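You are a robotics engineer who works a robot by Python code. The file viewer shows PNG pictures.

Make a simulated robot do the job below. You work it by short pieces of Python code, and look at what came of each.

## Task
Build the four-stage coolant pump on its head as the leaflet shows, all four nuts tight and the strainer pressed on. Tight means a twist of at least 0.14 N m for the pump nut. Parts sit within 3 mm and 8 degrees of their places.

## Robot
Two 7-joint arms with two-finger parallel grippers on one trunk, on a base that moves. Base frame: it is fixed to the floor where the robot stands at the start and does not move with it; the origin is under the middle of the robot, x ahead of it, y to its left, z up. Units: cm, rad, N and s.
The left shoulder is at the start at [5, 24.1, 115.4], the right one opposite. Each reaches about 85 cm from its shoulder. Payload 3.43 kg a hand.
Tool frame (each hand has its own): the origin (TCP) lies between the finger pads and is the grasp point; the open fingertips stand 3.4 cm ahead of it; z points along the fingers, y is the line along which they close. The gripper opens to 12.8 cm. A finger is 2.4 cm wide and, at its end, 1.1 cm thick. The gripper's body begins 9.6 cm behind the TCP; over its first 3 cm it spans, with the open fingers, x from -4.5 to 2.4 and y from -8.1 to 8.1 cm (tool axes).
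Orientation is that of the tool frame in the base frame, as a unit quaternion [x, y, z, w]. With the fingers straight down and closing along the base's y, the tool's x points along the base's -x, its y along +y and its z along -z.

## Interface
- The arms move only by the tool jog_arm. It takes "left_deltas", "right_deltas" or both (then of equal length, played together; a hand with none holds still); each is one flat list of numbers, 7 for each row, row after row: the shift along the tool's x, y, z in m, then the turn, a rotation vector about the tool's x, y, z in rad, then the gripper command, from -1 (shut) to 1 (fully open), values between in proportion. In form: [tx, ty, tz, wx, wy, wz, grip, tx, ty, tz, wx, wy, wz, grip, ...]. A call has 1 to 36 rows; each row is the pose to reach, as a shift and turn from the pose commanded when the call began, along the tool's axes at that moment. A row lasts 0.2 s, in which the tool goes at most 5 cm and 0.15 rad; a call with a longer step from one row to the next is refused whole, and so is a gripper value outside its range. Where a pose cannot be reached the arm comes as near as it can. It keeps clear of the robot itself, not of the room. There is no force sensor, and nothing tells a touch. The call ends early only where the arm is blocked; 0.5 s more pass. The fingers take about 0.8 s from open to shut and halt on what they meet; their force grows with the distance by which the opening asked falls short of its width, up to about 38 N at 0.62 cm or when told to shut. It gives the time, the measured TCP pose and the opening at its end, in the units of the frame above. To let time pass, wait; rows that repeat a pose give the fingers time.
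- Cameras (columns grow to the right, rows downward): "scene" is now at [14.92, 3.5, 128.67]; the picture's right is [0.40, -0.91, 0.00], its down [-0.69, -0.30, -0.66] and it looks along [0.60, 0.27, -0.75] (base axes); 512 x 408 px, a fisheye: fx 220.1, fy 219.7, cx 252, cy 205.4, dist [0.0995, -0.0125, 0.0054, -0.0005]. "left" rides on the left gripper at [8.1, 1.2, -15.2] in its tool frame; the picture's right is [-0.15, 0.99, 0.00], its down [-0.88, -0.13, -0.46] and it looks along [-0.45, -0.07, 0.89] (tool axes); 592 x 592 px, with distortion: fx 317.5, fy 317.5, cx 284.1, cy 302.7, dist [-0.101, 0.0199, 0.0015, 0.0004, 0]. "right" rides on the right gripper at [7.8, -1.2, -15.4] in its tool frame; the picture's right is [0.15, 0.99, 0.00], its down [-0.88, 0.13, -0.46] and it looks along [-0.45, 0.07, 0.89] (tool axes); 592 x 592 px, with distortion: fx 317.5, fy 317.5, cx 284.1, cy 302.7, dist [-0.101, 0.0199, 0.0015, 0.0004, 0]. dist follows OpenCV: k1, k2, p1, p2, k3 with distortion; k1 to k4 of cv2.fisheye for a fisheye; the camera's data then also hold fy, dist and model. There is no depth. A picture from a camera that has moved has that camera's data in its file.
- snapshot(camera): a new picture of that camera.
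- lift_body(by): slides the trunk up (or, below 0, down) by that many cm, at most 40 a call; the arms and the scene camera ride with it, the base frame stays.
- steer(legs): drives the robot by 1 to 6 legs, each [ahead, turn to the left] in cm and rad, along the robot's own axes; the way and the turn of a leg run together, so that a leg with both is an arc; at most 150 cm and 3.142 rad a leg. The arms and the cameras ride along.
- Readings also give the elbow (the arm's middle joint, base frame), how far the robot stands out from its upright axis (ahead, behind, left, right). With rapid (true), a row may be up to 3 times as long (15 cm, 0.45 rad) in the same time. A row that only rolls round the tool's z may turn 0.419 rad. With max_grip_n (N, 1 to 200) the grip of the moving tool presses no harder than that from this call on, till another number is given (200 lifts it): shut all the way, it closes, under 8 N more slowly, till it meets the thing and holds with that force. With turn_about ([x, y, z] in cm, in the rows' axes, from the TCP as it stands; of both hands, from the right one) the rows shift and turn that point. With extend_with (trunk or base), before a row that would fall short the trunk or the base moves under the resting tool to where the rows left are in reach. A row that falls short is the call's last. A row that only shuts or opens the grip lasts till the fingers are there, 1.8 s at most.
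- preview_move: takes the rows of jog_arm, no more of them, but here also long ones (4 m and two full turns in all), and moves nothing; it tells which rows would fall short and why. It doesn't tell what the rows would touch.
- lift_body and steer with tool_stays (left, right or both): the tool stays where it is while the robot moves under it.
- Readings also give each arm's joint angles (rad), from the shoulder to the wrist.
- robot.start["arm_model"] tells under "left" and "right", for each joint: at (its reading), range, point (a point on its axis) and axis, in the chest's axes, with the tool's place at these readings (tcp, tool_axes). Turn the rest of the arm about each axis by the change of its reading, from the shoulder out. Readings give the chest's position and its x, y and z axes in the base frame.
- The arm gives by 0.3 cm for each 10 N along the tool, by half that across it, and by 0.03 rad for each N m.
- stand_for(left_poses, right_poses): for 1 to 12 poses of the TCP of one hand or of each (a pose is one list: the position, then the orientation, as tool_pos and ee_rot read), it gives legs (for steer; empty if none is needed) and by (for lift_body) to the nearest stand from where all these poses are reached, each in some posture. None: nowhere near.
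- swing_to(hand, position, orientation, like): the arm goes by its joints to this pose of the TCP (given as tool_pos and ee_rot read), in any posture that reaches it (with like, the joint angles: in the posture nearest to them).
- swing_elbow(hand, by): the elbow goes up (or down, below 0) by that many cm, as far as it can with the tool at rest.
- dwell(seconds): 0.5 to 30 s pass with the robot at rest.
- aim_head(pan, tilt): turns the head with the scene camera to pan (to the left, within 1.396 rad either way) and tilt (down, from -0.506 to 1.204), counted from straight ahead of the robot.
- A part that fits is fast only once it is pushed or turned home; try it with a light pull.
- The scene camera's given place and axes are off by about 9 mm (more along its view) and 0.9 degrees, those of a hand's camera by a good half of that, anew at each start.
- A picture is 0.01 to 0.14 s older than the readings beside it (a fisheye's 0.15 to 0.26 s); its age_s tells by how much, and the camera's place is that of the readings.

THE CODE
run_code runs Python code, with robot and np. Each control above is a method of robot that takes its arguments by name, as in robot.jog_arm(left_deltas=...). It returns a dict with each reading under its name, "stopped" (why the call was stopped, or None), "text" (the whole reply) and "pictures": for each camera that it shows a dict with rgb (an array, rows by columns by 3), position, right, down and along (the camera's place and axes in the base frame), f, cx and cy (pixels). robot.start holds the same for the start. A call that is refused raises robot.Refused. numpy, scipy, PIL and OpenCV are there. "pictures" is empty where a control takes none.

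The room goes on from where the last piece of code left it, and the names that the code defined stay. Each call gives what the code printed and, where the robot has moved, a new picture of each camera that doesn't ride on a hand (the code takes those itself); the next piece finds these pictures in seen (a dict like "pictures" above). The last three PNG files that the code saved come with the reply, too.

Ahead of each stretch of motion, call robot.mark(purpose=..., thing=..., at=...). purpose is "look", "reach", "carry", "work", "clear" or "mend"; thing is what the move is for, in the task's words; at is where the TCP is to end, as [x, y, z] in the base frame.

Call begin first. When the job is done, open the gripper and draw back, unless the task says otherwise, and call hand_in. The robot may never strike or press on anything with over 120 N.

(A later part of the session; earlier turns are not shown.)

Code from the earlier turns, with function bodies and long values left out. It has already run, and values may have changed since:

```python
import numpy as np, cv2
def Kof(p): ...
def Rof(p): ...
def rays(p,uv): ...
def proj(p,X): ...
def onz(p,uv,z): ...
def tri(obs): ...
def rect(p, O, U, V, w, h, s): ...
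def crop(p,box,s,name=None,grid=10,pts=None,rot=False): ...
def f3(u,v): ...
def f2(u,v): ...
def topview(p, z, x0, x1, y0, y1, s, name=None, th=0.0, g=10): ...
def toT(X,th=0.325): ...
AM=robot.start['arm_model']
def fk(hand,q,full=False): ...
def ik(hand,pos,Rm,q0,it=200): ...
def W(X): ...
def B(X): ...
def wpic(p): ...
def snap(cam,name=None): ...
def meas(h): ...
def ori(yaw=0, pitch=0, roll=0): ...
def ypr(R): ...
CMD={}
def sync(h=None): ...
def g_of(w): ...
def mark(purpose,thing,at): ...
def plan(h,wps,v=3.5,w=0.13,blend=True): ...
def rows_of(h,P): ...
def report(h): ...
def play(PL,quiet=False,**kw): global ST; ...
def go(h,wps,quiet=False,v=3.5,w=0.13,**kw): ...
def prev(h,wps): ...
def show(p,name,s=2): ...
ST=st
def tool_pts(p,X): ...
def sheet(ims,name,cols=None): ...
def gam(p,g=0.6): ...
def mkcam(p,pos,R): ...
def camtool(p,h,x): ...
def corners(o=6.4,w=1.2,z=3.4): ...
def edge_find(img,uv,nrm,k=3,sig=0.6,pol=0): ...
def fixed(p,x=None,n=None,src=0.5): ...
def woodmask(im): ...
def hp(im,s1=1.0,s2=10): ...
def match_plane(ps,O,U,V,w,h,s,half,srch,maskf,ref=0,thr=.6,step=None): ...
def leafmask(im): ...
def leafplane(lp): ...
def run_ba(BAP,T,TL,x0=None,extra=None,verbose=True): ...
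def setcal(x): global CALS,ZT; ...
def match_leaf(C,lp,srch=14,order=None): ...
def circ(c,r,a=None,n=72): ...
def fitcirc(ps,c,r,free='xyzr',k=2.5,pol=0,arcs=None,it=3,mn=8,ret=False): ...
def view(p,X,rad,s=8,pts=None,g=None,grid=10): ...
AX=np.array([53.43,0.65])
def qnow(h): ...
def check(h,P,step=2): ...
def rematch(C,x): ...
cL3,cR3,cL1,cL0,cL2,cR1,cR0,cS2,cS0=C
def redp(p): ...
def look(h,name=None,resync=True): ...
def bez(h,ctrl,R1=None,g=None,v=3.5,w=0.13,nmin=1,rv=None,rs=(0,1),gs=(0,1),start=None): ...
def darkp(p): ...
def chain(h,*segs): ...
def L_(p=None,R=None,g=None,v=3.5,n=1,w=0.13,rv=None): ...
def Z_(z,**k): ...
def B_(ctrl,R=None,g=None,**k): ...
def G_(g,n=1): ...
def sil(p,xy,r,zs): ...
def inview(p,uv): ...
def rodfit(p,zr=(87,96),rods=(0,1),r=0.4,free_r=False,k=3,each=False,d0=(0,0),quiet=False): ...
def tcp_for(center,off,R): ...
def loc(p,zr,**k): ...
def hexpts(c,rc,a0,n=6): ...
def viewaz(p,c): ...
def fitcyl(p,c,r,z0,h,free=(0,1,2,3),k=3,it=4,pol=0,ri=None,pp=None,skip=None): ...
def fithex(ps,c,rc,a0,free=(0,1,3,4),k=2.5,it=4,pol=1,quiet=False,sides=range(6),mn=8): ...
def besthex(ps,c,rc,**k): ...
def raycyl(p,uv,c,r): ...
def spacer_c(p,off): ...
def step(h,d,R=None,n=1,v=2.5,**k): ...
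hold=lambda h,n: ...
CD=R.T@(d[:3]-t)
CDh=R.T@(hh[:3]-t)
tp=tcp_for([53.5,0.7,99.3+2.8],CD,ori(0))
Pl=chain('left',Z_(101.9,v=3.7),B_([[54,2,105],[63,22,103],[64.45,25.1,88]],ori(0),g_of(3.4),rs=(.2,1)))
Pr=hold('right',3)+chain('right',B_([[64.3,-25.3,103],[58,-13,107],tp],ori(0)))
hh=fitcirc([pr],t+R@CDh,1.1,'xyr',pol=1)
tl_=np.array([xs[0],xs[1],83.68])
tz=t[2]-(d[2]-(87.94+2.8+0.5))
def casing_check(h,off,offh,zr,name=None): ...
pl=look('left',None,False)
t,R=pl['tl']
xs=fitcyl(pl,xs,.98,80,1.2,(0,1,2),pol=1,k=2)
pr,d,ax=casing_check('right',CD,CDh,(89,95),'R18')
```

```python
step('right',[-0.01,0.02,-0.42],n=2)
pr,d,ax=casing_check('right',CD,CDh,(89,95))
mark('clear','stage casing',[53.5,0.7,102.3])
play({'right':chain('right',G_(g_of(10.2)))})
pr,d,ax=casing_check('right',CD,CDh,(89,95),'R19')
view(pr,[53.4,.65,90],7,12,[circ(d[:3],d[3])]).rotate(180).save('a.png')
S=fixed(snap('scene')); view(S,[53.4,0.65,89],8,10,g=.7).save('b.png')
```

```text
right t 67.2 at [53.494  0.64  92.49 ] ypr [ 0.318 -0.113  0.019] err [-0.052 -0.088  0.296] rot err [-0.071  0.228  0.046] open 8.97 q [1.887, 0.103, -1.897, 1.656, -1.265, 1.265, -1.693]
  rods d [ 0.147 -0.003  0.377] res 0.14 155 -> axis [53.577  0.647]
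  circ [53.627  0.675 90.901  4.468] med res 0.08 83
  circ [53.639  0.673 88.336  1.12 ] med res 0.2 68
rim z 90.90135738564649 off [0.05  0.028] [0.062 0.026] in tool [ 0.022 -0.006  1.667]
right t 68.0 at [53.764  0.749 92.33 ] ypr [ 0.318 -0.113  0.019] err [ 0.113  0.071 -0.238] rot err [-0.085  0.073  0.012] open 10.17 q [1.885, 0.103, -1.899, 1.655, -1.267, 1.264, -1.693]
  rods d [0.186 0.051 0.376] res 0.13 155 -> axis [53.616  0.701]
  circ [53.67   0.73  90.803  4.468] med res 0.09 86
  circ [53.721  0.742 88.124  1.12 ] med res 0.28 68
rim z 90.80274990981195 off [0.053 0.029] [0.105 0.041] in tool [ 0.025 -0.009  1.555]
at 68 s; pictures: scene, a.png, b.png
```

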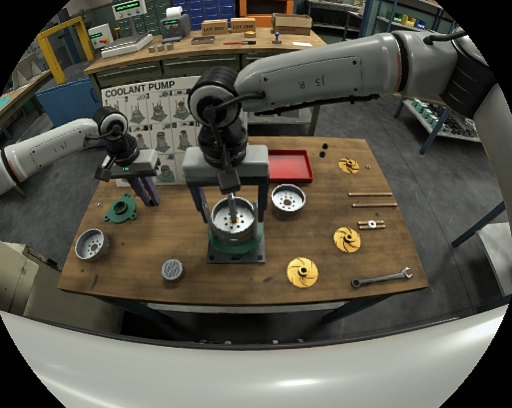

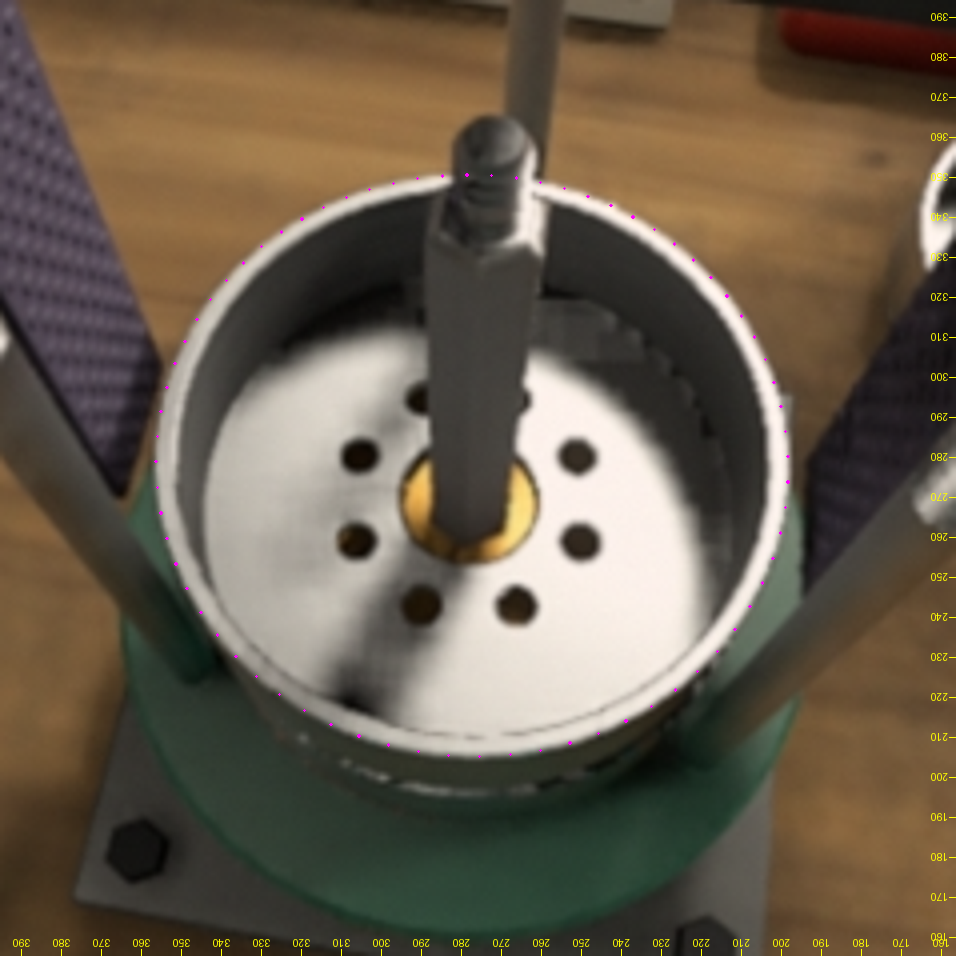

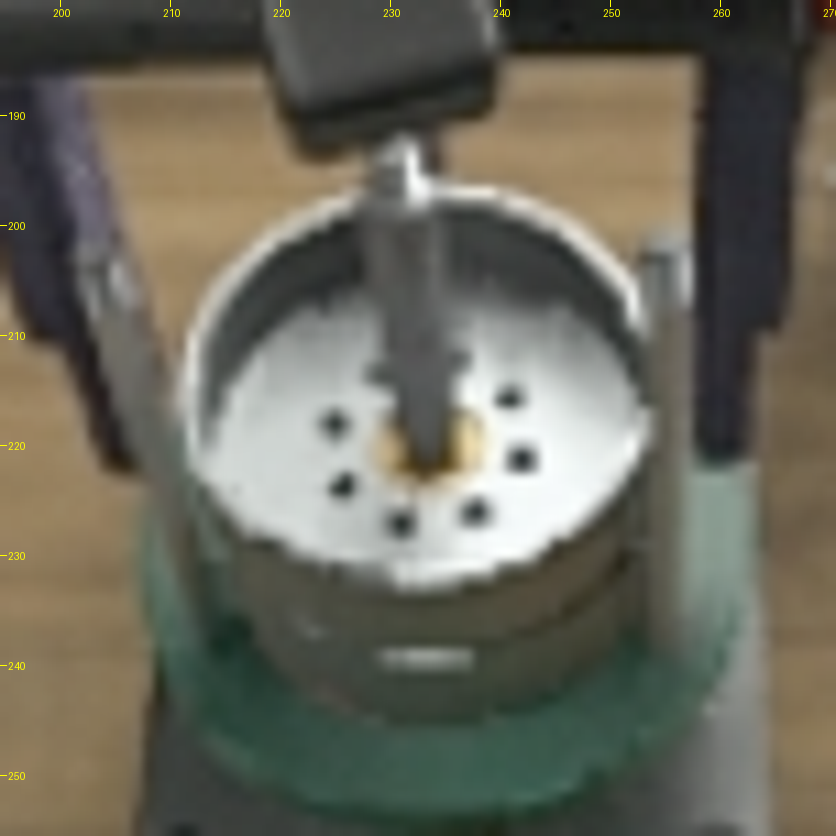

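```python
h_i2=besthex([cR3],[51.9,-27.2,81.6],.71,k=4); 
h_i1=besthex([cR1,cL1],[44.0,-14.2,81.6],.71,k=3)
yr=h_i2[4]; yr=yr-60 if yr>15 else yr
pl=look('left'); t,R=pl['tl']
xs=fitcyl(pl,[t[0]-.05,t[1]],.975,80,1.2,(0,1),pol=1,k=2); SL=R.T@([xs[0],xs[1],81.2]-t); print(SL)
tp=tcp_for([53.45,0.7,98.15+1.2],SL,ori(0))
Pr=chain('right',Z_(102.3,v=3.4),B_([[53.5,-1,105],[52,-25,103],[h_i2[0],h_i2[1],88.5]],ori(yr),g_of(3.6),gs=(.1,.6),rs=(.2,1)))
Pl=hold('left',3)+chain('left',B_([[64.5,25.2,100],[57,12,109],[tp[0],tp[1],103.2]],ori(0)),L_(tp,n=2))
for a,b in zip(Pr+[Pr[-1]]*9,Pl): print(a[0].round(0),b[0].round(0),end=' | ')
mark('carry','spacer',tp)
play({'right':Pr,'left':Pl})
pl=look('left','L14'); t,R=pl['tl']; ax=AX+rodfit(pl,(91.5,97)); c=spacer_c(pl,SL); print('spacer',c,'off',c[:2]-ax,(t+R@SL)[:2]-ax)
view(pl,c-[0,0,1],3,12,[circ(c,.7,n=24),circ([*ax,97.7],.3,n=24),hexpts([*ax,96.25],.69,0)],g=.6).rotate(180).save('a.png')
```

```text
hex [ 52.165 -27.32   81.6     0.716  27.18 ] res 0.05
  hex [ 44.276 -14.495  81.6     0.679  -6.176] res 0.21
  cyl [64.502 25.195  0.975  1.2    0.    80.   ] res 0.17
[0.114 0.007 2.455]
[54.  1. 96.] [65. 25. 84.] | [54.  1. 99.] [65. 25. 84.] | [ 54.   1. 102.] [65. 25. 84.] | [ 54.  -2. 103.] [65. 25. 86.] | [ 53.  -4. 103.] [64. 25. 89.] | [ 53.  -7. 103.] [64. 24. 91.] | [ 53. -10. 103.] [63. 23. 94.] | [ 53. -13. 102.] [63. 22. 96.] | [ 53. -16. 101.] [62. 20. 99.] | [ 52. -19.  99.] [ 61.  18. 101.] | [ 52. -22.  98.] [ 60.  16. 103.] | [ 52. -24.  95.] [ 58.  13. 104.] | [ 52. -26.  93.] [ 57.  10. 105.] | [ 52. -27.  91.] [ 56.   8. 105.] | [ 52. -27.  88.] [ 55.   5. 105.] | [ 52. -27.  88.] [ 54.   3. 104.] | [ 52. -27.  88.] [ 54.   1. 103.] | [ 52. -27.  88.] [ 54.   1. 103.] | [ 52. -27.  88.] [ 54.   1. 102.] | right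 t 72.2 at [ 51.833 -27.415  88.39 ] ypr [-33.158   0.085   0.242] err [-0.332 -0.095 -0.11 ] rot err [ 0.156 -0.203 -0.338] open 3.78 q [1.939, 0.997, -2.121, 2.122, -1.525, 1.265, -1.501]
left t 72.2 at [ 53.387   0.698 101.8  ] ypr [0.092 0.245 0.075] err [-0.177  0.005 -0.005] rot err [ 0.075 -0.245  0.092] open 1.9 q [1.868, 0.33, -1.583, 1.761, -1.283, 1.6, -1.707]
  rods d [0.031 0.025 0.37 ] res 0.19 148 -> axis [53.461  0.675]
spacer [53.381  0.574 99.356] off [-0.081 -0.101] [-0.131 -0.087]
at 72 s; pictures: scene, a.png
```

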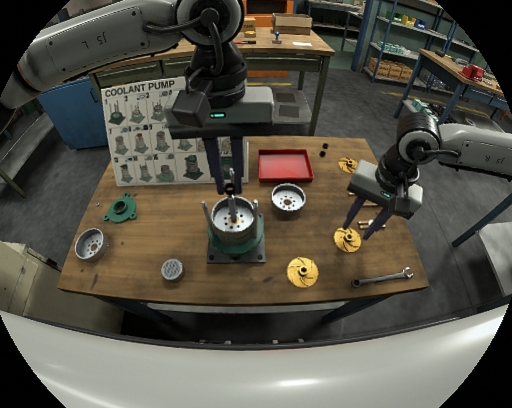

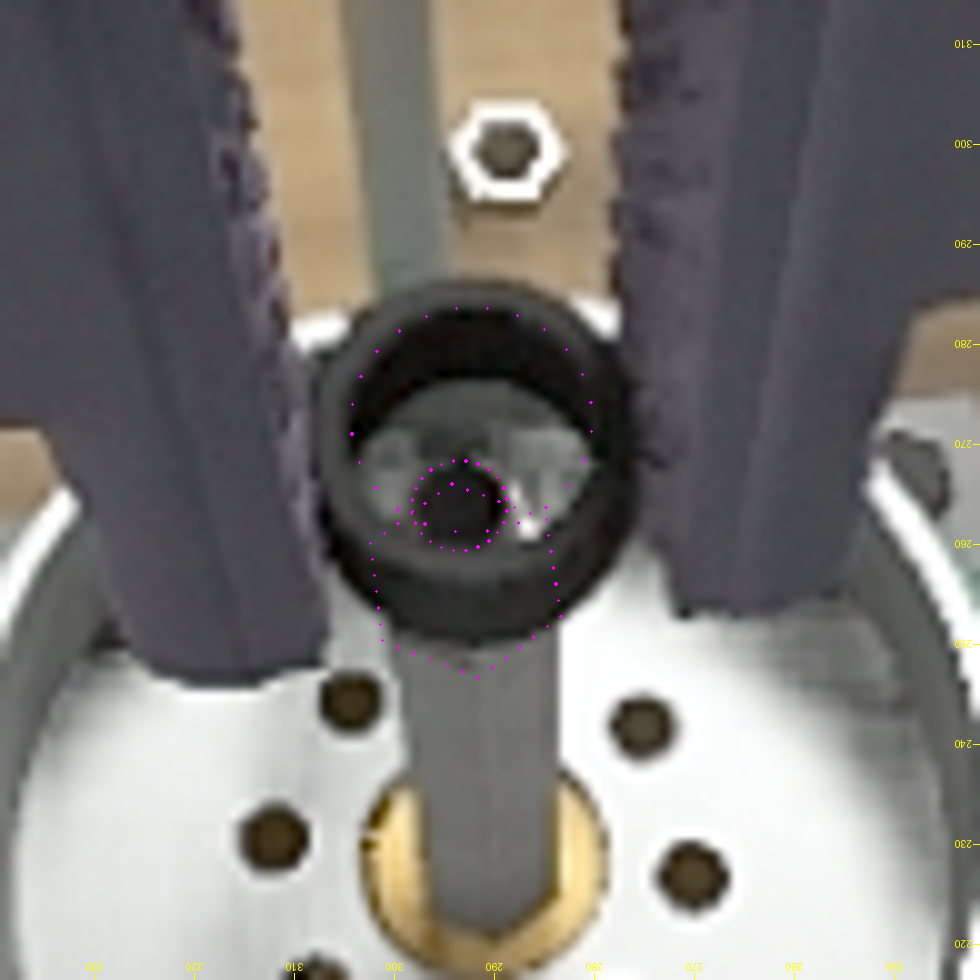

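```python
def thread(h,off,off0,zr,hgt,Rg,name=None):
    """part (top centre at 'off' in the tool, height hgt) from hover down onto the hexagon"""
    t,R=CMD[h]; top=(t+R@off)[2]
    step(h,[-off0[0]*.85,-off0[1]*.85,96.8+hgt-top],Rg,n=2,quiet=True)
    for k in range(3):
        p=look(h); t,R=p['tl']; ax=AX+rodfit(p,zr,quiet=True); o=(t+R@off)[:2]-ax; print('above hex: off',o,'z',(t+R@off)[2]-hgt)
        if np.hypot(*o)<0.11: break
        step(h,[-o[0]*.75,-o[1]*.75,-0.05],quiet=True)
    else: raise RuntimeError('not aligned')
    c=CMD[h][0]+[-o[0]*.7,-o[1]*.7,0]
    play({h:chain(h,L_(c-[0,0,.25]),L_(c-[0,0,1.7],n=3))})
    p=look(h,name,False); t,R=p['tl']; ax=AX+rodfit(p,zr,quiet=True); c=t+R@off; print('on hex: off',c[:2]-ax,'top z',c[2])
    return p,c,ax
SL=np.array([0.09,0.007,2.455])
pl,c,ax=thread('left',SL,[-0.11,-0.095],(91.5,96.5),1.2,ori(0),'L15')
view(pl,c,3,10,[circ(c,.7,n=24),circ(c,.97,n=24),circ([*ax,97.7],.3,n=24)],g=.6).rotate(180).save('a.png')
```

```text
above hex: off [-0.048 -0.008] z 96.83296019473748
left t 74.6 at [53.511  0.782 98.66 ] ypr [ 0.093  0.452 -0.076] err [ 0.072  0.121 -0.128] rot err [-0.079 -0.409  0.038] open 1.9 q [1.817, 0.337, -1.62, 1.792, -1.346, 1.552, -1.693]
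on hex: off [-0.031  0.021] top z 96.18127784087459
at 75 s; pictures: scene, a.png
```

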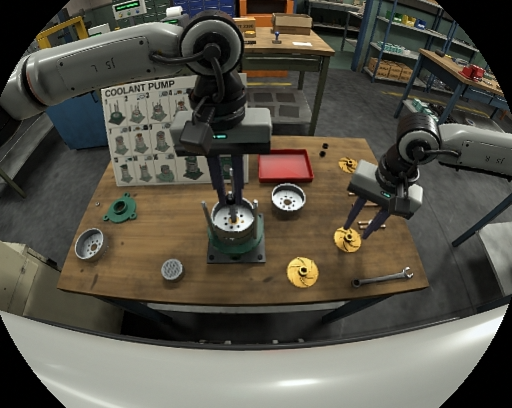

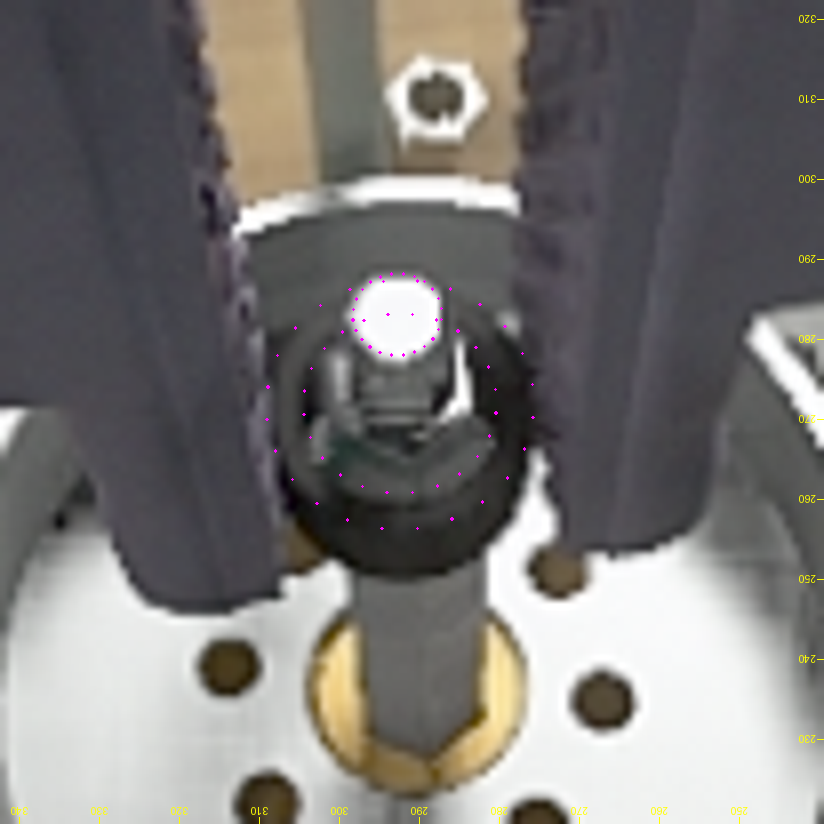

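```python
pr=look('right'); h_i2=besthex([pr],h_i2[:3],.72); yr=h_i2[4]; yr=yr-60 if yr>15 else yr
tr=np.array([h_i2[0],h_i2[1],84.42])
play({'left':chain('left',Z_(92.5,v=2.2),Z_(91.82,n=2)),'right':chain('right',L_(tr+[0,0,1.2],ori(yr),g_of(3.4),n=3),L_(tr,n=2))})
pr=look('right',None,False); t,R=pr['tl']; h2=besthex([pr],h_i2[:3],.72); print(R.T@(h2[:3]-t),h2[4]-ypr(R)[0])
assert np.hypot(*(R.T@(h2[:3]-t))[:2])<0.3 and t[2]>84.25
mark('clear','spacer',[53.5,0.7,102])
play({'left':chain('left',G_(g_of(3.0))),'right':chain('right',G_(g_of(1.0)))},max_grip_n=15)
pl=look('left','L16',False); ax=AX+rodfit(pl,(91.5,96))
view(pl,[*ax,89],3,10,[circ([*ax,89.2],.97,n=24),circ([*ax,88.2],.97,n=24)],g=.6).rotate(180).save('a.png')
```

```text
hex [ 52.213 -27.275  81.6     0.691  27.357] res 0.05
left t 76.2 at [53.62   0.576 91.69 ] ypr [-0.492  0.055  0.339] err [ 0.181 -0.086 -0.13 ] rot err [ 0.336 -0.013 -0.546] open 1.89 q [1.698, 0.328, -1.712, 1.81, -1.478, 1.45, -1.682]
right t 76.2 at [ 52.252 -27.21   84.42 ] ypr [-32.575   0.127  -0.1  ] err [0.039 0.065 0.   ] rot err [-0.153 -0.053  0.068] open 3.55 q [1.857, 0.953, -2.171, 2.08, -1.604, 1.173, -1.485]
  hex [ 52.295 -27.28   81.6     0.697  27.276] res 0.03
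[ 0.023 -0.083  2.836] 59.88561237466648
left t 78.2 at [53.62   0.576 91.69 ] ypr [-0.492  0.055  0.339] err [ 0.181 -0.086 -0.13 ] rot err [ 0.336 -0.013 -0.546] open 3.04 q [1.698, 0.328, -1.712, 1.81, -1.478, 1.45, -1.682]
right t 78.2 at [ 52.255 -27.232  84.41 ] ypr [-32.575   0.141  -0.214] err [ 0.042  0.043 -0.01 ] rot err [-0.256 -0.004  0.068] open 2.13 q [1.857, 0.951, -2.171, 2.08, -1.604, 1.175, -1.485]
  rods d [0.014 0.022 0.381] res 0.12 120 -> axis [53.444  0.672]
at 78 s; pictures: scene, a.png
```

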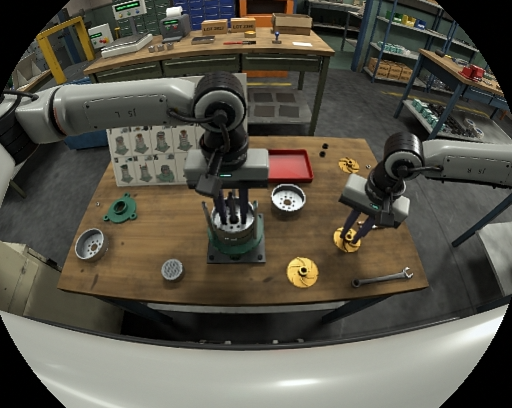

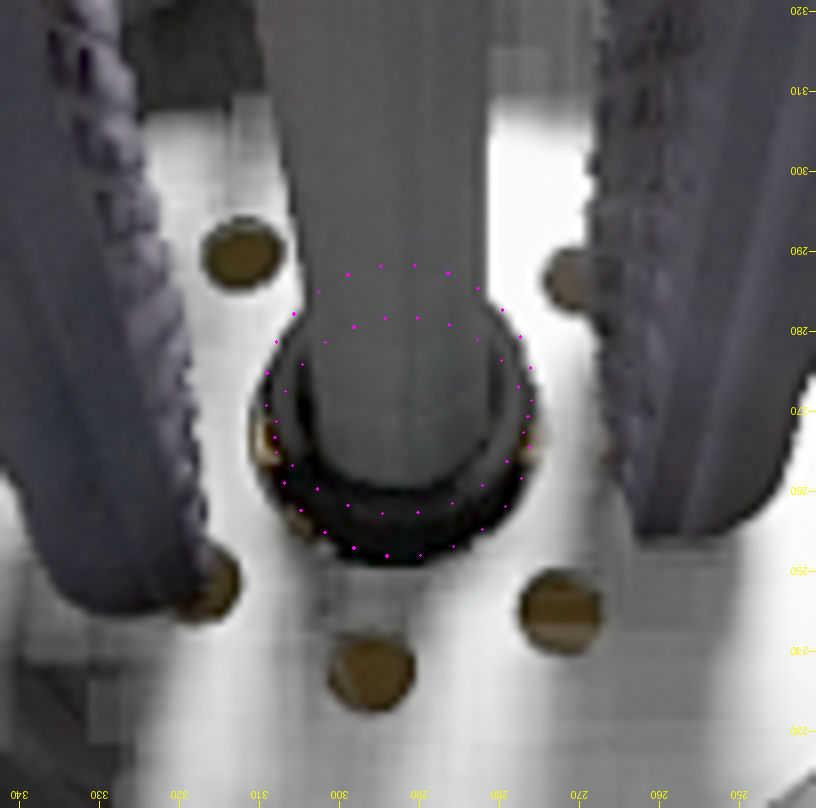

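```python
pr=look('right'); t,R=pr['tl']
h2=besthex([pr],[t[0],t[1],81.6],.70); IO=R.T@(h2[:3]-t); IA=(h2[4]-ypr(R)[0]+30)%60-30; print(IO,IA)
Rr=ori(-IA); tp=tcp_for([53.55,0.7,98.2+1.6],IO,Rr)
Pl=chain('left',Z_(101.9,v=3.4),B_([[53.5,3,105],[50,36,104],[49.93,39.62,89]],ori(15),g_of(10.6),gs=(.1,.7),rs=(.2,1)))
Pr=hold('right',2)+chain('right',B_([[52.2,-27.2,101],[53,-14,108],[tp[0],tp[1],104.2]],Rr),L_(tp,n=2))
check('left',Pl)
for a,b in zip(Pr+[Pr[-1]]*9,Pl+[Pl[-1]]*2): print(a[0].round(0),b[0].round(0),end=' | ')
mark('carry','impeller',tp)
play({'right':Pr,'left':Pl})
pr=look('right','R20'); t,R=pr['tl']; ax=AX+rodfit(pr,(91.5,97))
h2=besthex([pr],t+R@IO,.70); print('off',h2[:2]-ax,R.T@(h2[:3]-t))
view(pr,h2[:3]-[0,0,1],6,10,[hexpts(h2[:3],h2[3],h2[4]),pr['dbg']]).rotate(180).save('a.png')
```

```text
hex [ 52.308 -27.223  81.6     0.696  27.366] res 0.05
[ 0.058 -0.008  2.826] -0.02738696631553239
left rows 18 worst 0.0 q [ 1.657  1.497 -1.755  2.014 -1.607  1.48  -2.362]
[ 52. -27.  84.] [53.  1. 95.] | [ 52. -27.  84.] [53.  1. 99.] | [ 52. -27.  87.] [ 53.   1. 102.] | [ 52. -27.  89.] [ 53.   3. 103.] | [ 52. -26.  92.] [ 53.   6. 103.] | [ 52. -25.  95.] [ 53.   8. 103.] | [ 52. -24.  97.] [ 53.  11. 103.] | [ 53. -21. 100.] [ 52.  14. 103.] | [ 53. -19. 102.] [ 52.  18. 103.] | [ 53. -16. 103.] [ 52.  21. 102.] | [ 53. -13. 105.] [ 51.  24. 101.] | [ 53. -10. 105.] [ 51.  27. 100.] | [ 53.  -7. 105.] [51. 30. 99.] | [ 53.  -4. 105.] [50. 33. 97.] | [ 54.  -2. 105.] [50. 35. 96.] | [ 54.   1. 104.] [50. 37. 94.] | [ 54.   1. 103.] [50. 39. 91.] | [ 54.   1. 103.] [50. 40. 89.] | [ 54.   1. 103.] [50. 40. 89.] | [ 54.   1. 103.] [50. 40. 89.] | right t 82.4 at [ 53.647   0.778 102.72 ] ypr [-0.02  -0.452  0.075] err [0.039 0.07  0.094] rot err [ 0.075  0.452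 -0.048] open 2.13 q [2.053, 0.122, -1.777, 1.583, -1.084, 1.438, -1.763]
left t 82.4 at [50.104 39.749 89.18 ] ypr [14.337  0.033  0.11 ] err [0.174 0.129 0.18 ] rot err [ 0.115 -0.004 -0.663] open 10.57 q [1.625, 1.489, -1.717, 2.0, -1.606, 1.485, -2.377]
  rods d [0.175 0.108 0.372] res 0.1 146 -> axis [53.605  0.758]
  hex [53.635  0.852 99.909  0.7   -0.073] res 0.04
off [0.031 0.094] [ 0.056 -0.009  2.826]
at 82 s; pictures: scene, a.png
```

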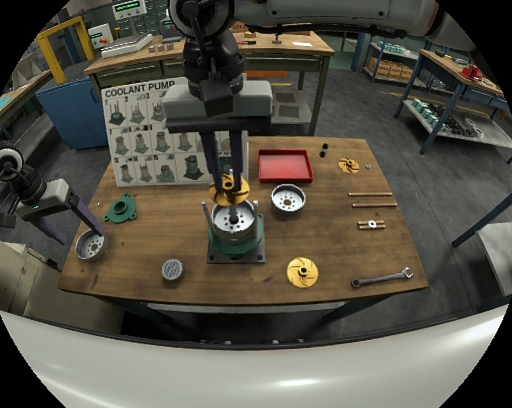

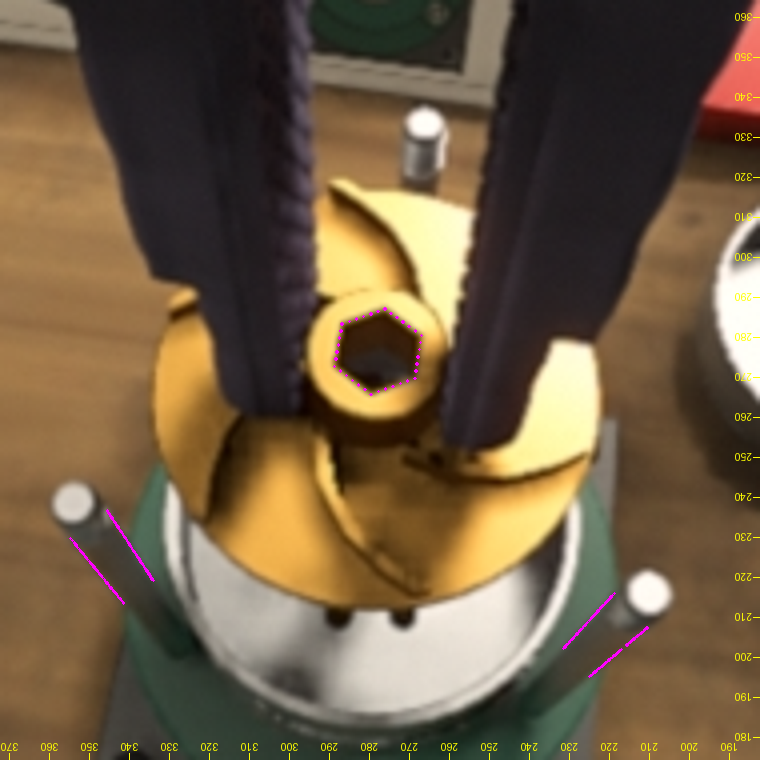

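```python
pr,c,ax=thread('right',IO,[0.03,0.094],(91.5,96.5),1.6,ori(0),'R21')
view(pr,c,4,10,[hexpts(c,.72,0),circ([*ax,97.7],.3,n=24)]).rotate(180).save('a.png')
```

```text
above hex: off [0.059 0.01 ] z 96.66135917020962
right t 84.6 at [53.507  0.71  99.58 ] ypr [-0.02   0.283 -0.396] err [-0.127 -0.052  0.193] rot err [-0.506 -0.118  0.093] open 2.13 q [2.009, 0.117, -1.815, 1.625, -1.141, 1.382, -1.73]
on hex: off [-0.013 -0.022] top z 96.75246901608502
at 85 s; pictures: scene, a.png
```

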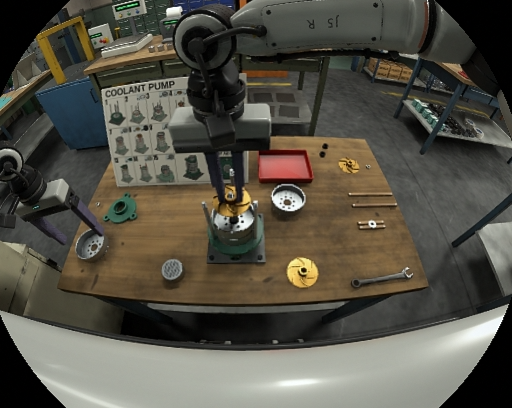

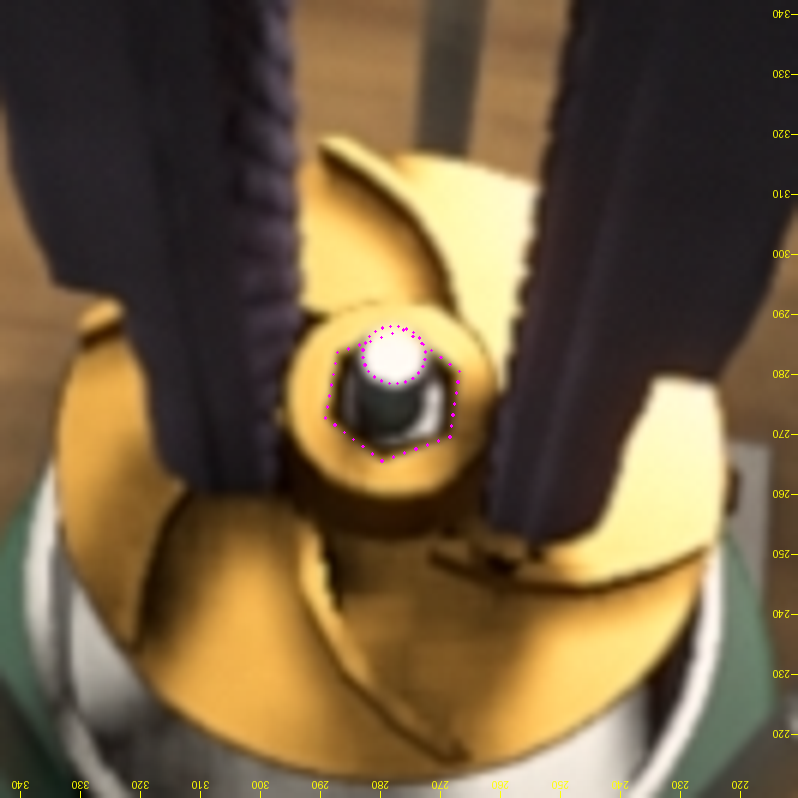

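```python
pl=look('left'); d=fitcirc([pl],[49.93,39.62,82.8],4.47,'xyr',pol=-1); hh=fitcirc([pl],[d[0],d[1],80.2],1.12,'xyr',pol=1)
tl_=np.array([(d[0]+hh[0])/2,(d[1]+hh[1])/2,84.5])
play({'right':chain('right',Z_(94.4,v=1.8),Z_(93.6,n=2)),'left':chain('left',L_(tl_+[0,0,1],ori(15),g_of(10.3),n=3),L_(tl_,n=2))})
pl=look('left',None,False); t,R=pl['tl']; d=fitcirc([pl],[d[0],d[1],82.8],4.47,'xyr',pol=-1); assert np.hypot(*(R.T@(d[:3]-t))[:2])<.4
mark('clear','impeller',[53.5,0.7,102])
play({'right':chain('right',G_(g_of(3.2))),'left':chain('left',G_(g_of(7.8)))},max_grip_n=15)
def imp_check(h,z,zr,name):
    p=look(h,name,False); ax=AX+rodfit(p,zr)
    hub=fitcirc([p],[*ax,z],1.05,'zr',arcs=[[(-70,-45),(45,70),(110,250)]],k=2)
    dk=fitcirc([p],[*ax,z-1.35],3.53,'zr',arcs=[[(150,210),(-50,-20),(20,50)]],k=2)
    rim=fitcirc([p],[*ax,z],4.468,'xyz',pol=-1,k=2); print('casing off',rim[:2]-ax)
    view(p,[*ax,z],6,10,[circ(hub[:3],hub[3]),circ(dk[:3],dk[3])]).rotate(180).save('a.png')
imp_check('right',90.8,(91.5,96),'R22')
```

```text
circ [49.918 39.677 82.8    4.472] med res 0.09 87
  circ [49.943 39.679 80.2    1.137] med res 0.06 90
right t 86.1 at [53.571  0.772 93.84 ] ypr [-0.02   0.207 -0.151] err [-0.063  0.01   0.24 ] rot err [-0.261 -0.043  0.093] open 2.13 q [1.93, 0.103, -1.901, 1.66, -1.229, 1.269, -1.695]
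left t 86.1 at [50.031 39.721 84.48 ] ypr [15.281 -0.11   0.034] err [ 0.1    0.043 -0.02 ] rot err [0.004 0.115 0.281] open 10.36 q [1.531, 1.47, -1.77, 1.979, -1.672, 1.354, -2.354]
  circ [49.913 39.688 82.8    4.447] med res 0.13 90
right t 87.5 at [53.412  0.679 93.7  ] ypr [-0.02   0.207 -0.151] err [-0.222 -0.083  0.1  ] rot err [-0.261 -0.043  0.093] open 3.2 q [1.93, 0.105, -1.901, 1.662, -1.229, 1.269, -1.695]
left t 87.5 at [50.043 39.696 84.49 ] ypr [15.281  0.034  0.11 ] err [ 0.113  0.018 -0.01 ] rot err [ 0.115 -0.004  0.281] open 8.98 q [1.529, 1.47, -1.768, 1.979, -1.674, 1.356, -2.353]
  rods d [0.05  0.126 0.375] res 0.11 115 -> axis [53.48   0.776]
  circ [53.48   0.776 90.758  1.059] med res 0.18 41
  circ [53.48   0.776 89.466  3.562] med res 0.07 28
  circ [53.539  0.804 90.802  4.468] med res 0.14 59
casing off [0.059 0.028]
at 88 s; pictures: scene, a.png
```

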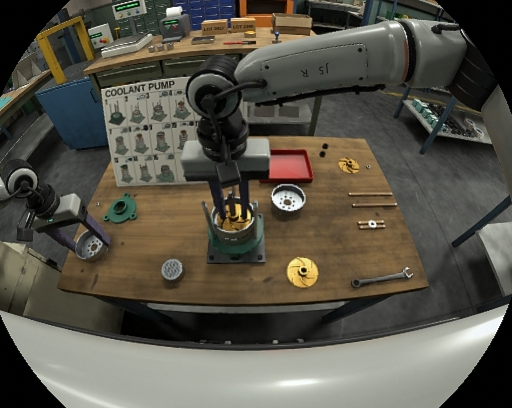

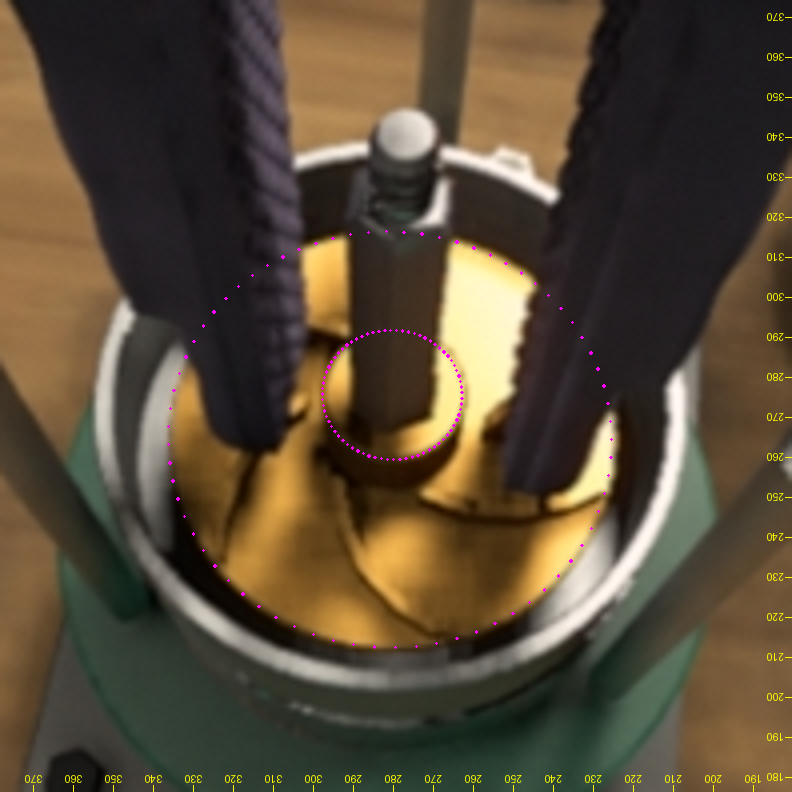

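```python
def trace(h,P,q=None):
    q=qnow(h) if q is None else q; ch=W(ST['chest position']); worst=0; rg=np.array(AM[h]['range']); mg=9
    for p,R,g in P:
        q,e,er=ik(h,p-ch,R,q,40); worst=max(worst,e+er*20)
    return q,worst
for nm,c in (('s2',[83.8,-27.15]),('s3',[88.1,-29.15]),('i3',[79,-35.5])):
  for yaw in (0,-20,-40):
    for pit in ((15,20,25,30) if nm!='i3' else (0,8,12)):
        R=ori(yaw,pit); tp=np.array([*c,80.7])-R@[0,0,2.9]
        P=chain('right',Z_(102.3),B_([[55,-1,105],[tp[0]-8,tp[1],100],tp],R))
        q,wst=trace('right',P[::2]+P[-1:]); 
        if wst<.3: print(nm,yaw,pit,q.round(2))
```

```text
s2 0 15 [ 1.53  0.32 -1.94  0.67 -1.38  1.06 -2.79]
s2 0 20 [ 1.57  0.42 -1.98  0.88 -1.48  0.94 -2.64]
s2 0 25 [ 1.59  0.48 -2.03  1.04 -1.6   0.83 -2.48]
s2 0 30 [ 1.61  0.53 -2.08  1.17 -1.75  0.74 -2.31]
s2 -20 15 [ 1.54  0.25 -2.01  0.62 -1.4   1.1  -2.4 ]
s2 -20 20 [ 1.59  0.32 -2.06  0.83 -1.51  1.   -2.22]
s2 -20 25 [ 1.62  0.37 -2.12  0.98 -1.64  0.92 -2.05]
s2 -20 30 [ 1.65  0.39 -2.17  1.1  -1.79  0.87 -1.86]
s2 -40 15 [ 1.51  0.11 -2.06  0.4  -1.36  1.18 -2.13]
s2 -40 20 [ 1.57  0.19 -2.12  0.64 -1.46  1.1  -1.93]
s2 -40 25 [ 1.6   0.21 -2.17  0.79 -1.57  1.05 -1.76]
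s2 -40 30 [ 1.63  0.22 -2.23  0.9  -1.68  1.03 -1.6 ]
s3 0 25 [ 1.5   0.34 -1.93  0.63 -1.44  0.87 -2.8 ]
s3 0 30 [ 1.53  0.43 -1.99  0.83 -1.57  0.75 -2.62]
s3 -20 25 [ 1.51  0.23 -2.03  0.55 -1.5   0.94 -2.37]
s3 -20 30 [ 1.55  0.3  -2.1   0.76 -1.64  0.85 -2.15]
s3 -40 30 [ 1.48  0.07 -2.15  0.39 -1.56  1.02 -1.96]
i3 0 8 [ 1.56  0.52 -1.95  0.78 -1.33  1.16 -2.91]
i3 0 12 [ 1.59  0.6  -1.98  0.94 -1.39  1.07 -2.81]
i3 -20 8 [ 1.58  0.49 -2.01  0.78 -1.33  1.17 -2.52]
i3 -20 12 [ 1.62  0.55 -2.04  0.94 -1.41  1.08 -2.41]
i3 -40 8 [ 1.59  0.44 -2.05  0.73 -1.31  1.19 -2.18]
i3 -40 12 [ 1.62  0.48 -2.09  0.87 -1.4   1.13 -2.05]
at 88 s; pictures: none, as the robot has not moved
```

```python
pl=look('left'); t,R=pl['tl']
d=fitcirc([pl],[49.95,39.68,82.8],4.468,'xyr',pol=-1); hh=fitcirc([pl],[d[0],d[1],80.2],1.12,'xyr',pol=1)
CB=R.T@(d[:3]-t); CBh=R.T@(hh[:3]-t); print(CB,CBh)
tp=tcp_for([53.45,0.7,99.3+2.8],CB,ori(0))
def lean_grasp(c,R,zlow,u=0.35):
    """TCP so that the tip edge's lower corner is at zlow and the part's axis is u behind the tip centre"""
    f=-R[:,0].copy(); f[2]=0; f/=np.linalg.norm(f); dz=1.2*abs(R[2,0])
    tip=np.array([c[0],c[1],zlow+dz])+f*u; return tip-3.4*R[:,2]
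Rs2=ori(-20,18); g2=lean_grasp([83.8,-27.15],Rs2,80.18); hv=g2-4.5*Rs2[:,2]
Pr=chain('right',Z_(102.3,v=3.0),B_([[55,-2,105],[76,-24,102],hv],Rs2,g_of(3.4),rs=(.15,1)))
Pl=hold('left',1)+chain('left',B_([[50,39.7,103],[52,16,108],tp],ori(0)))
check('right',Pr)
for a,b in zip(Pr+[Pr[-1]]*9,Pl+[Pl[-1]]*2): print(a[0].round(0),b[0].round(0),end=' | ')
mark('carry','stage casing',tp)
play({'right':Pr,'left':Pl})
pl=look('left','L17'); t,R=pl['tl']; ax=AX+rodfit(pl,(91.5,97))
d=fitcirc([pl],t+R@CB,4.468,'xyr',pol=-1); hh=fitcirc([pl],t+R@CBh,1.12,'xyr',pol=1); print('off',d[:2]-ax,hh[:2]-ax)
view(pl,[53.4,.65,99],8,10,[circ(d[:3],d[3]),pl['dbg']]).rotate(180).save('a.png')
pr=look('right','R23'); show(pr,'r.png',2)
```

```text
circ [49.993 39.637 82.8    4.456] med res 0.12 88
  circ [50.024 39.647 80.2    1.134] med res 0.06 90
[ 0.067 -0.007  1.656] [ 0.026 -0.014  4.256]
right rows 18 worst 0.0 q [ 1.682  0.364 -2.04   0.915 -1.475  1.1   -2.22 ]
[54.  1. 96.] [50. 40. 84.] | [54.  1. 99.] [50. 40. 87.] | [ 54.   1. 102.] [50. 39. 89.] | [ 55.  -1. 103.] [50. 38. 92.] | [ 57.  -3. 103.] [50. 37. 95.] | [ 59.  -5. 103.] [50. 35. 97.] | [ 61.  -7. 103.] [51. 33. 99.] | [ 63.  -9. 102.] [ 51.  30. 101.] | [ 65. -12. 102.] [ 51.  27. 102.] | [ 67. -14. 101.] [ 51.  24. 103.] | [ 70. -16. 100.] [ 52.  20. 104.] | [ 72. -19.  99.] [ 52.  17. 105.] | [ 74. -20.  97.] [ 52.  14. 105.] | [ 76. -22.  96.] [ 53.  11. 105.] | [ 78. -24.  94.] [ 53.   8. 105.] | [ 79. -25.  92.] [ 53.   6. 105.] | [ 81. -26.  90.] [ 53.   3. 104.] | [ 82. -26.  88.] [ 54.   1. 104.] | [ 82. -26.  88.] [ 54.   1. 104.] | [ 82. -26.  88.] [ 54.   1. 104.] | right t 91.6 at [ 81.76  -26.514  88.3  ] ypr [-19.665  18.061  -0.344] err [-0.075 -0.08   0.236] rot err [-0.328  0.054  0.229] open 3.32 q [1.681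, 0.365, -2.018, 0.911, -1.492, 1.119, -2.224]
left t 91.6 at [ 53.508   0.773 103.75 ] ypr [0.318 0.358 0.056] err [-0.009  0.066 -0.006] rot err [ 0.057 -0.358  0.318] open 8.98 q [1.899, 0.326, -1.559, 1.742, -1.253, 1.632, -1.709]
  rods d [0.078 0.158 0.4  ] res 0.25 148 -> axis [53.508  0.808]
  circ [ 53.364   0.673 102.106   4.467] med res 0.16 84
  circ [53.399  0.659 99.506  1.137] med res 0.16 90
off [-0.144 -0.136] [-0.109 -0.149]
at 92 s; pictures: scene, a.png, r.png
```

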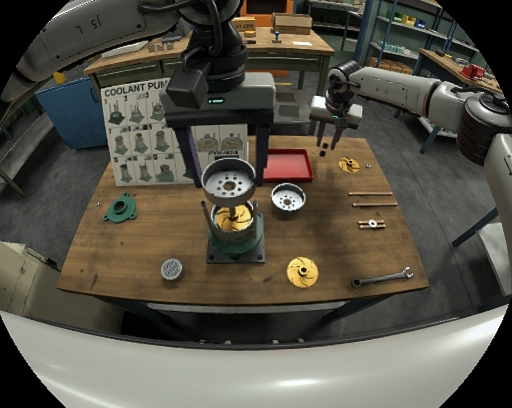

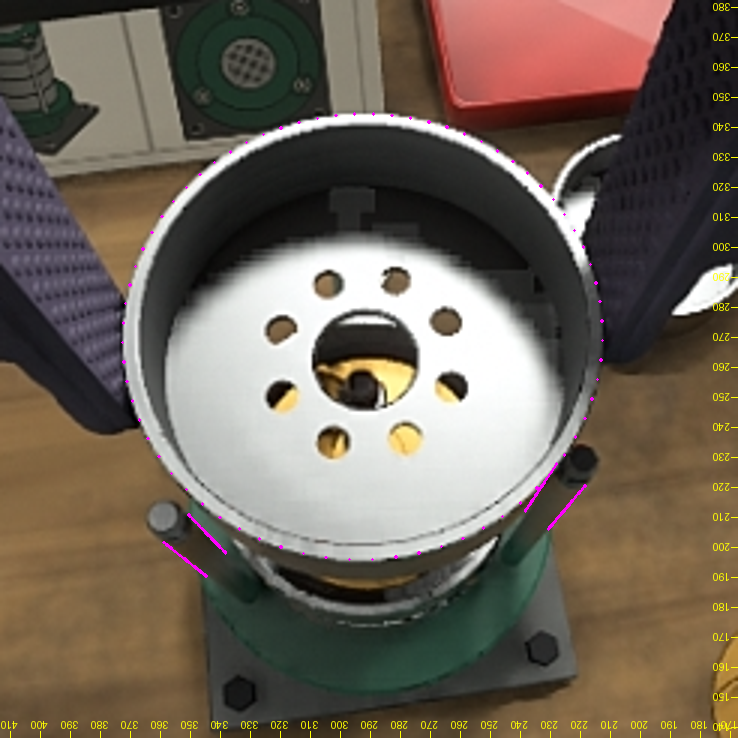

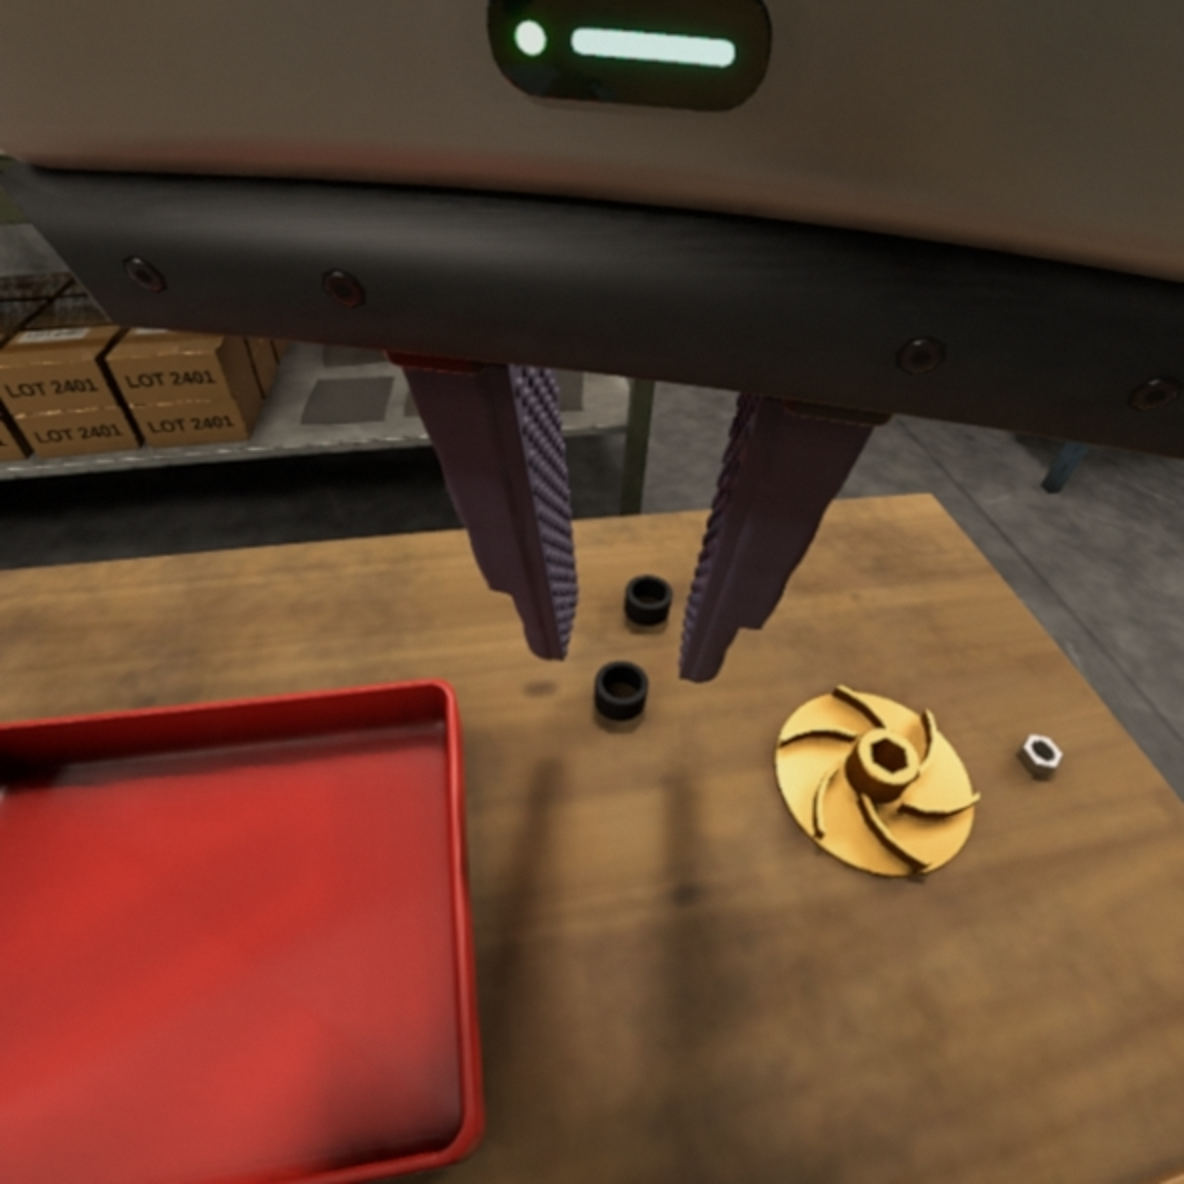

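```python
xs=fitcyl(pr,[83.8,-27.15],.97,80,1.2,(0,1,2),pol=1,k=3); x3=fitcyl(pr,[88.1,-29.15],.97,80,1.2,(0,1,2),pol=1,k=3)
g2=lean_grasp(xs,Rs2,80.18)
t=CMD['left'][0]; tz=t[2]-(d[2]-(90.8+2.8+0.5))
mark('carry','stage casing',[t[0],t[1],tz-.5])
play({'left':chain('left',L_(t+[0.12,0.11,-0.6],ori(0)),Z_(tz,v=2.0)),'right':chain('right',L_(g2-1.2*Rs2[:,2],Rs2,g_of(3.2),n=3),L_(g2,n=2))})
pl,d,ax=casing_check('left',CB,CBh,(92,96.5),'L18')
pr=look('right',None,False); t,R=pr['tl']; xs=fitcyl(pr,xs,.97,80,1.2,(0,1,2),pol=1,k=2); print(R.T@([xs[0],xs[1],81.2]-t),(t+R@[1.2,0,3.4]))
sheet([view(pl,[53.4,.65,93],8,8,[circ(d[:3],d[3]),pl['dbg']]).rotate(180),view(pr,[xs[0],xs[1],81],3,8,[pr['dbg']],g=.6).rotate(180)],'a.png')
```

```text
cyl [ 83.928 -27.144   0.934   1.2     0.     80.   ] res 0.18
  cyl [ 88.268 -29.201   0.919   1.2     0.     80.   ] res 0.16
left t 93.2 at [53.53   0.776 95.67 ] ypr [-0.152 -0.     0.   ] err [ 0.013 -0.017 -0.086] rot err [-0.    -0.    -0.152] open 8.98 q [1.773, 0.339, -1.667, 1.803, -1.391, 1.501, -1.696]
right t 93.2 at [ 83.169 -27.029  83.84 ] ypr [-19.84   17.832   0.03 ] err [-0.101 -0.124  0.056] rot err [0.084 0.148 0.169] open 3.19 q [1.564, 0.297, -2.002, 0.73, -1.48, 1.059, -2.316]
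  rods d [0.005 0.031 0.381] res 0.05 120 -> axis [53.435  0.681]
  circ [53.516  0.749 94.004  4.468] med res 0.1 84
  circ [53.502  0.74  91.449  1.12 ] med res 0.21 56
rim z 94.00416450773973 off [0.082 0.068] [0.068 0.058] in tool [ 0.041 -0.008  1.701]
  cyl [ 83.952 -27.149   0.933   1.2     0.     80.   ] res 0.23
[0.158 0.1   2.683] [ 83.193 -26.98   80.198]
at 93 s; pictures: scene, a.png
```

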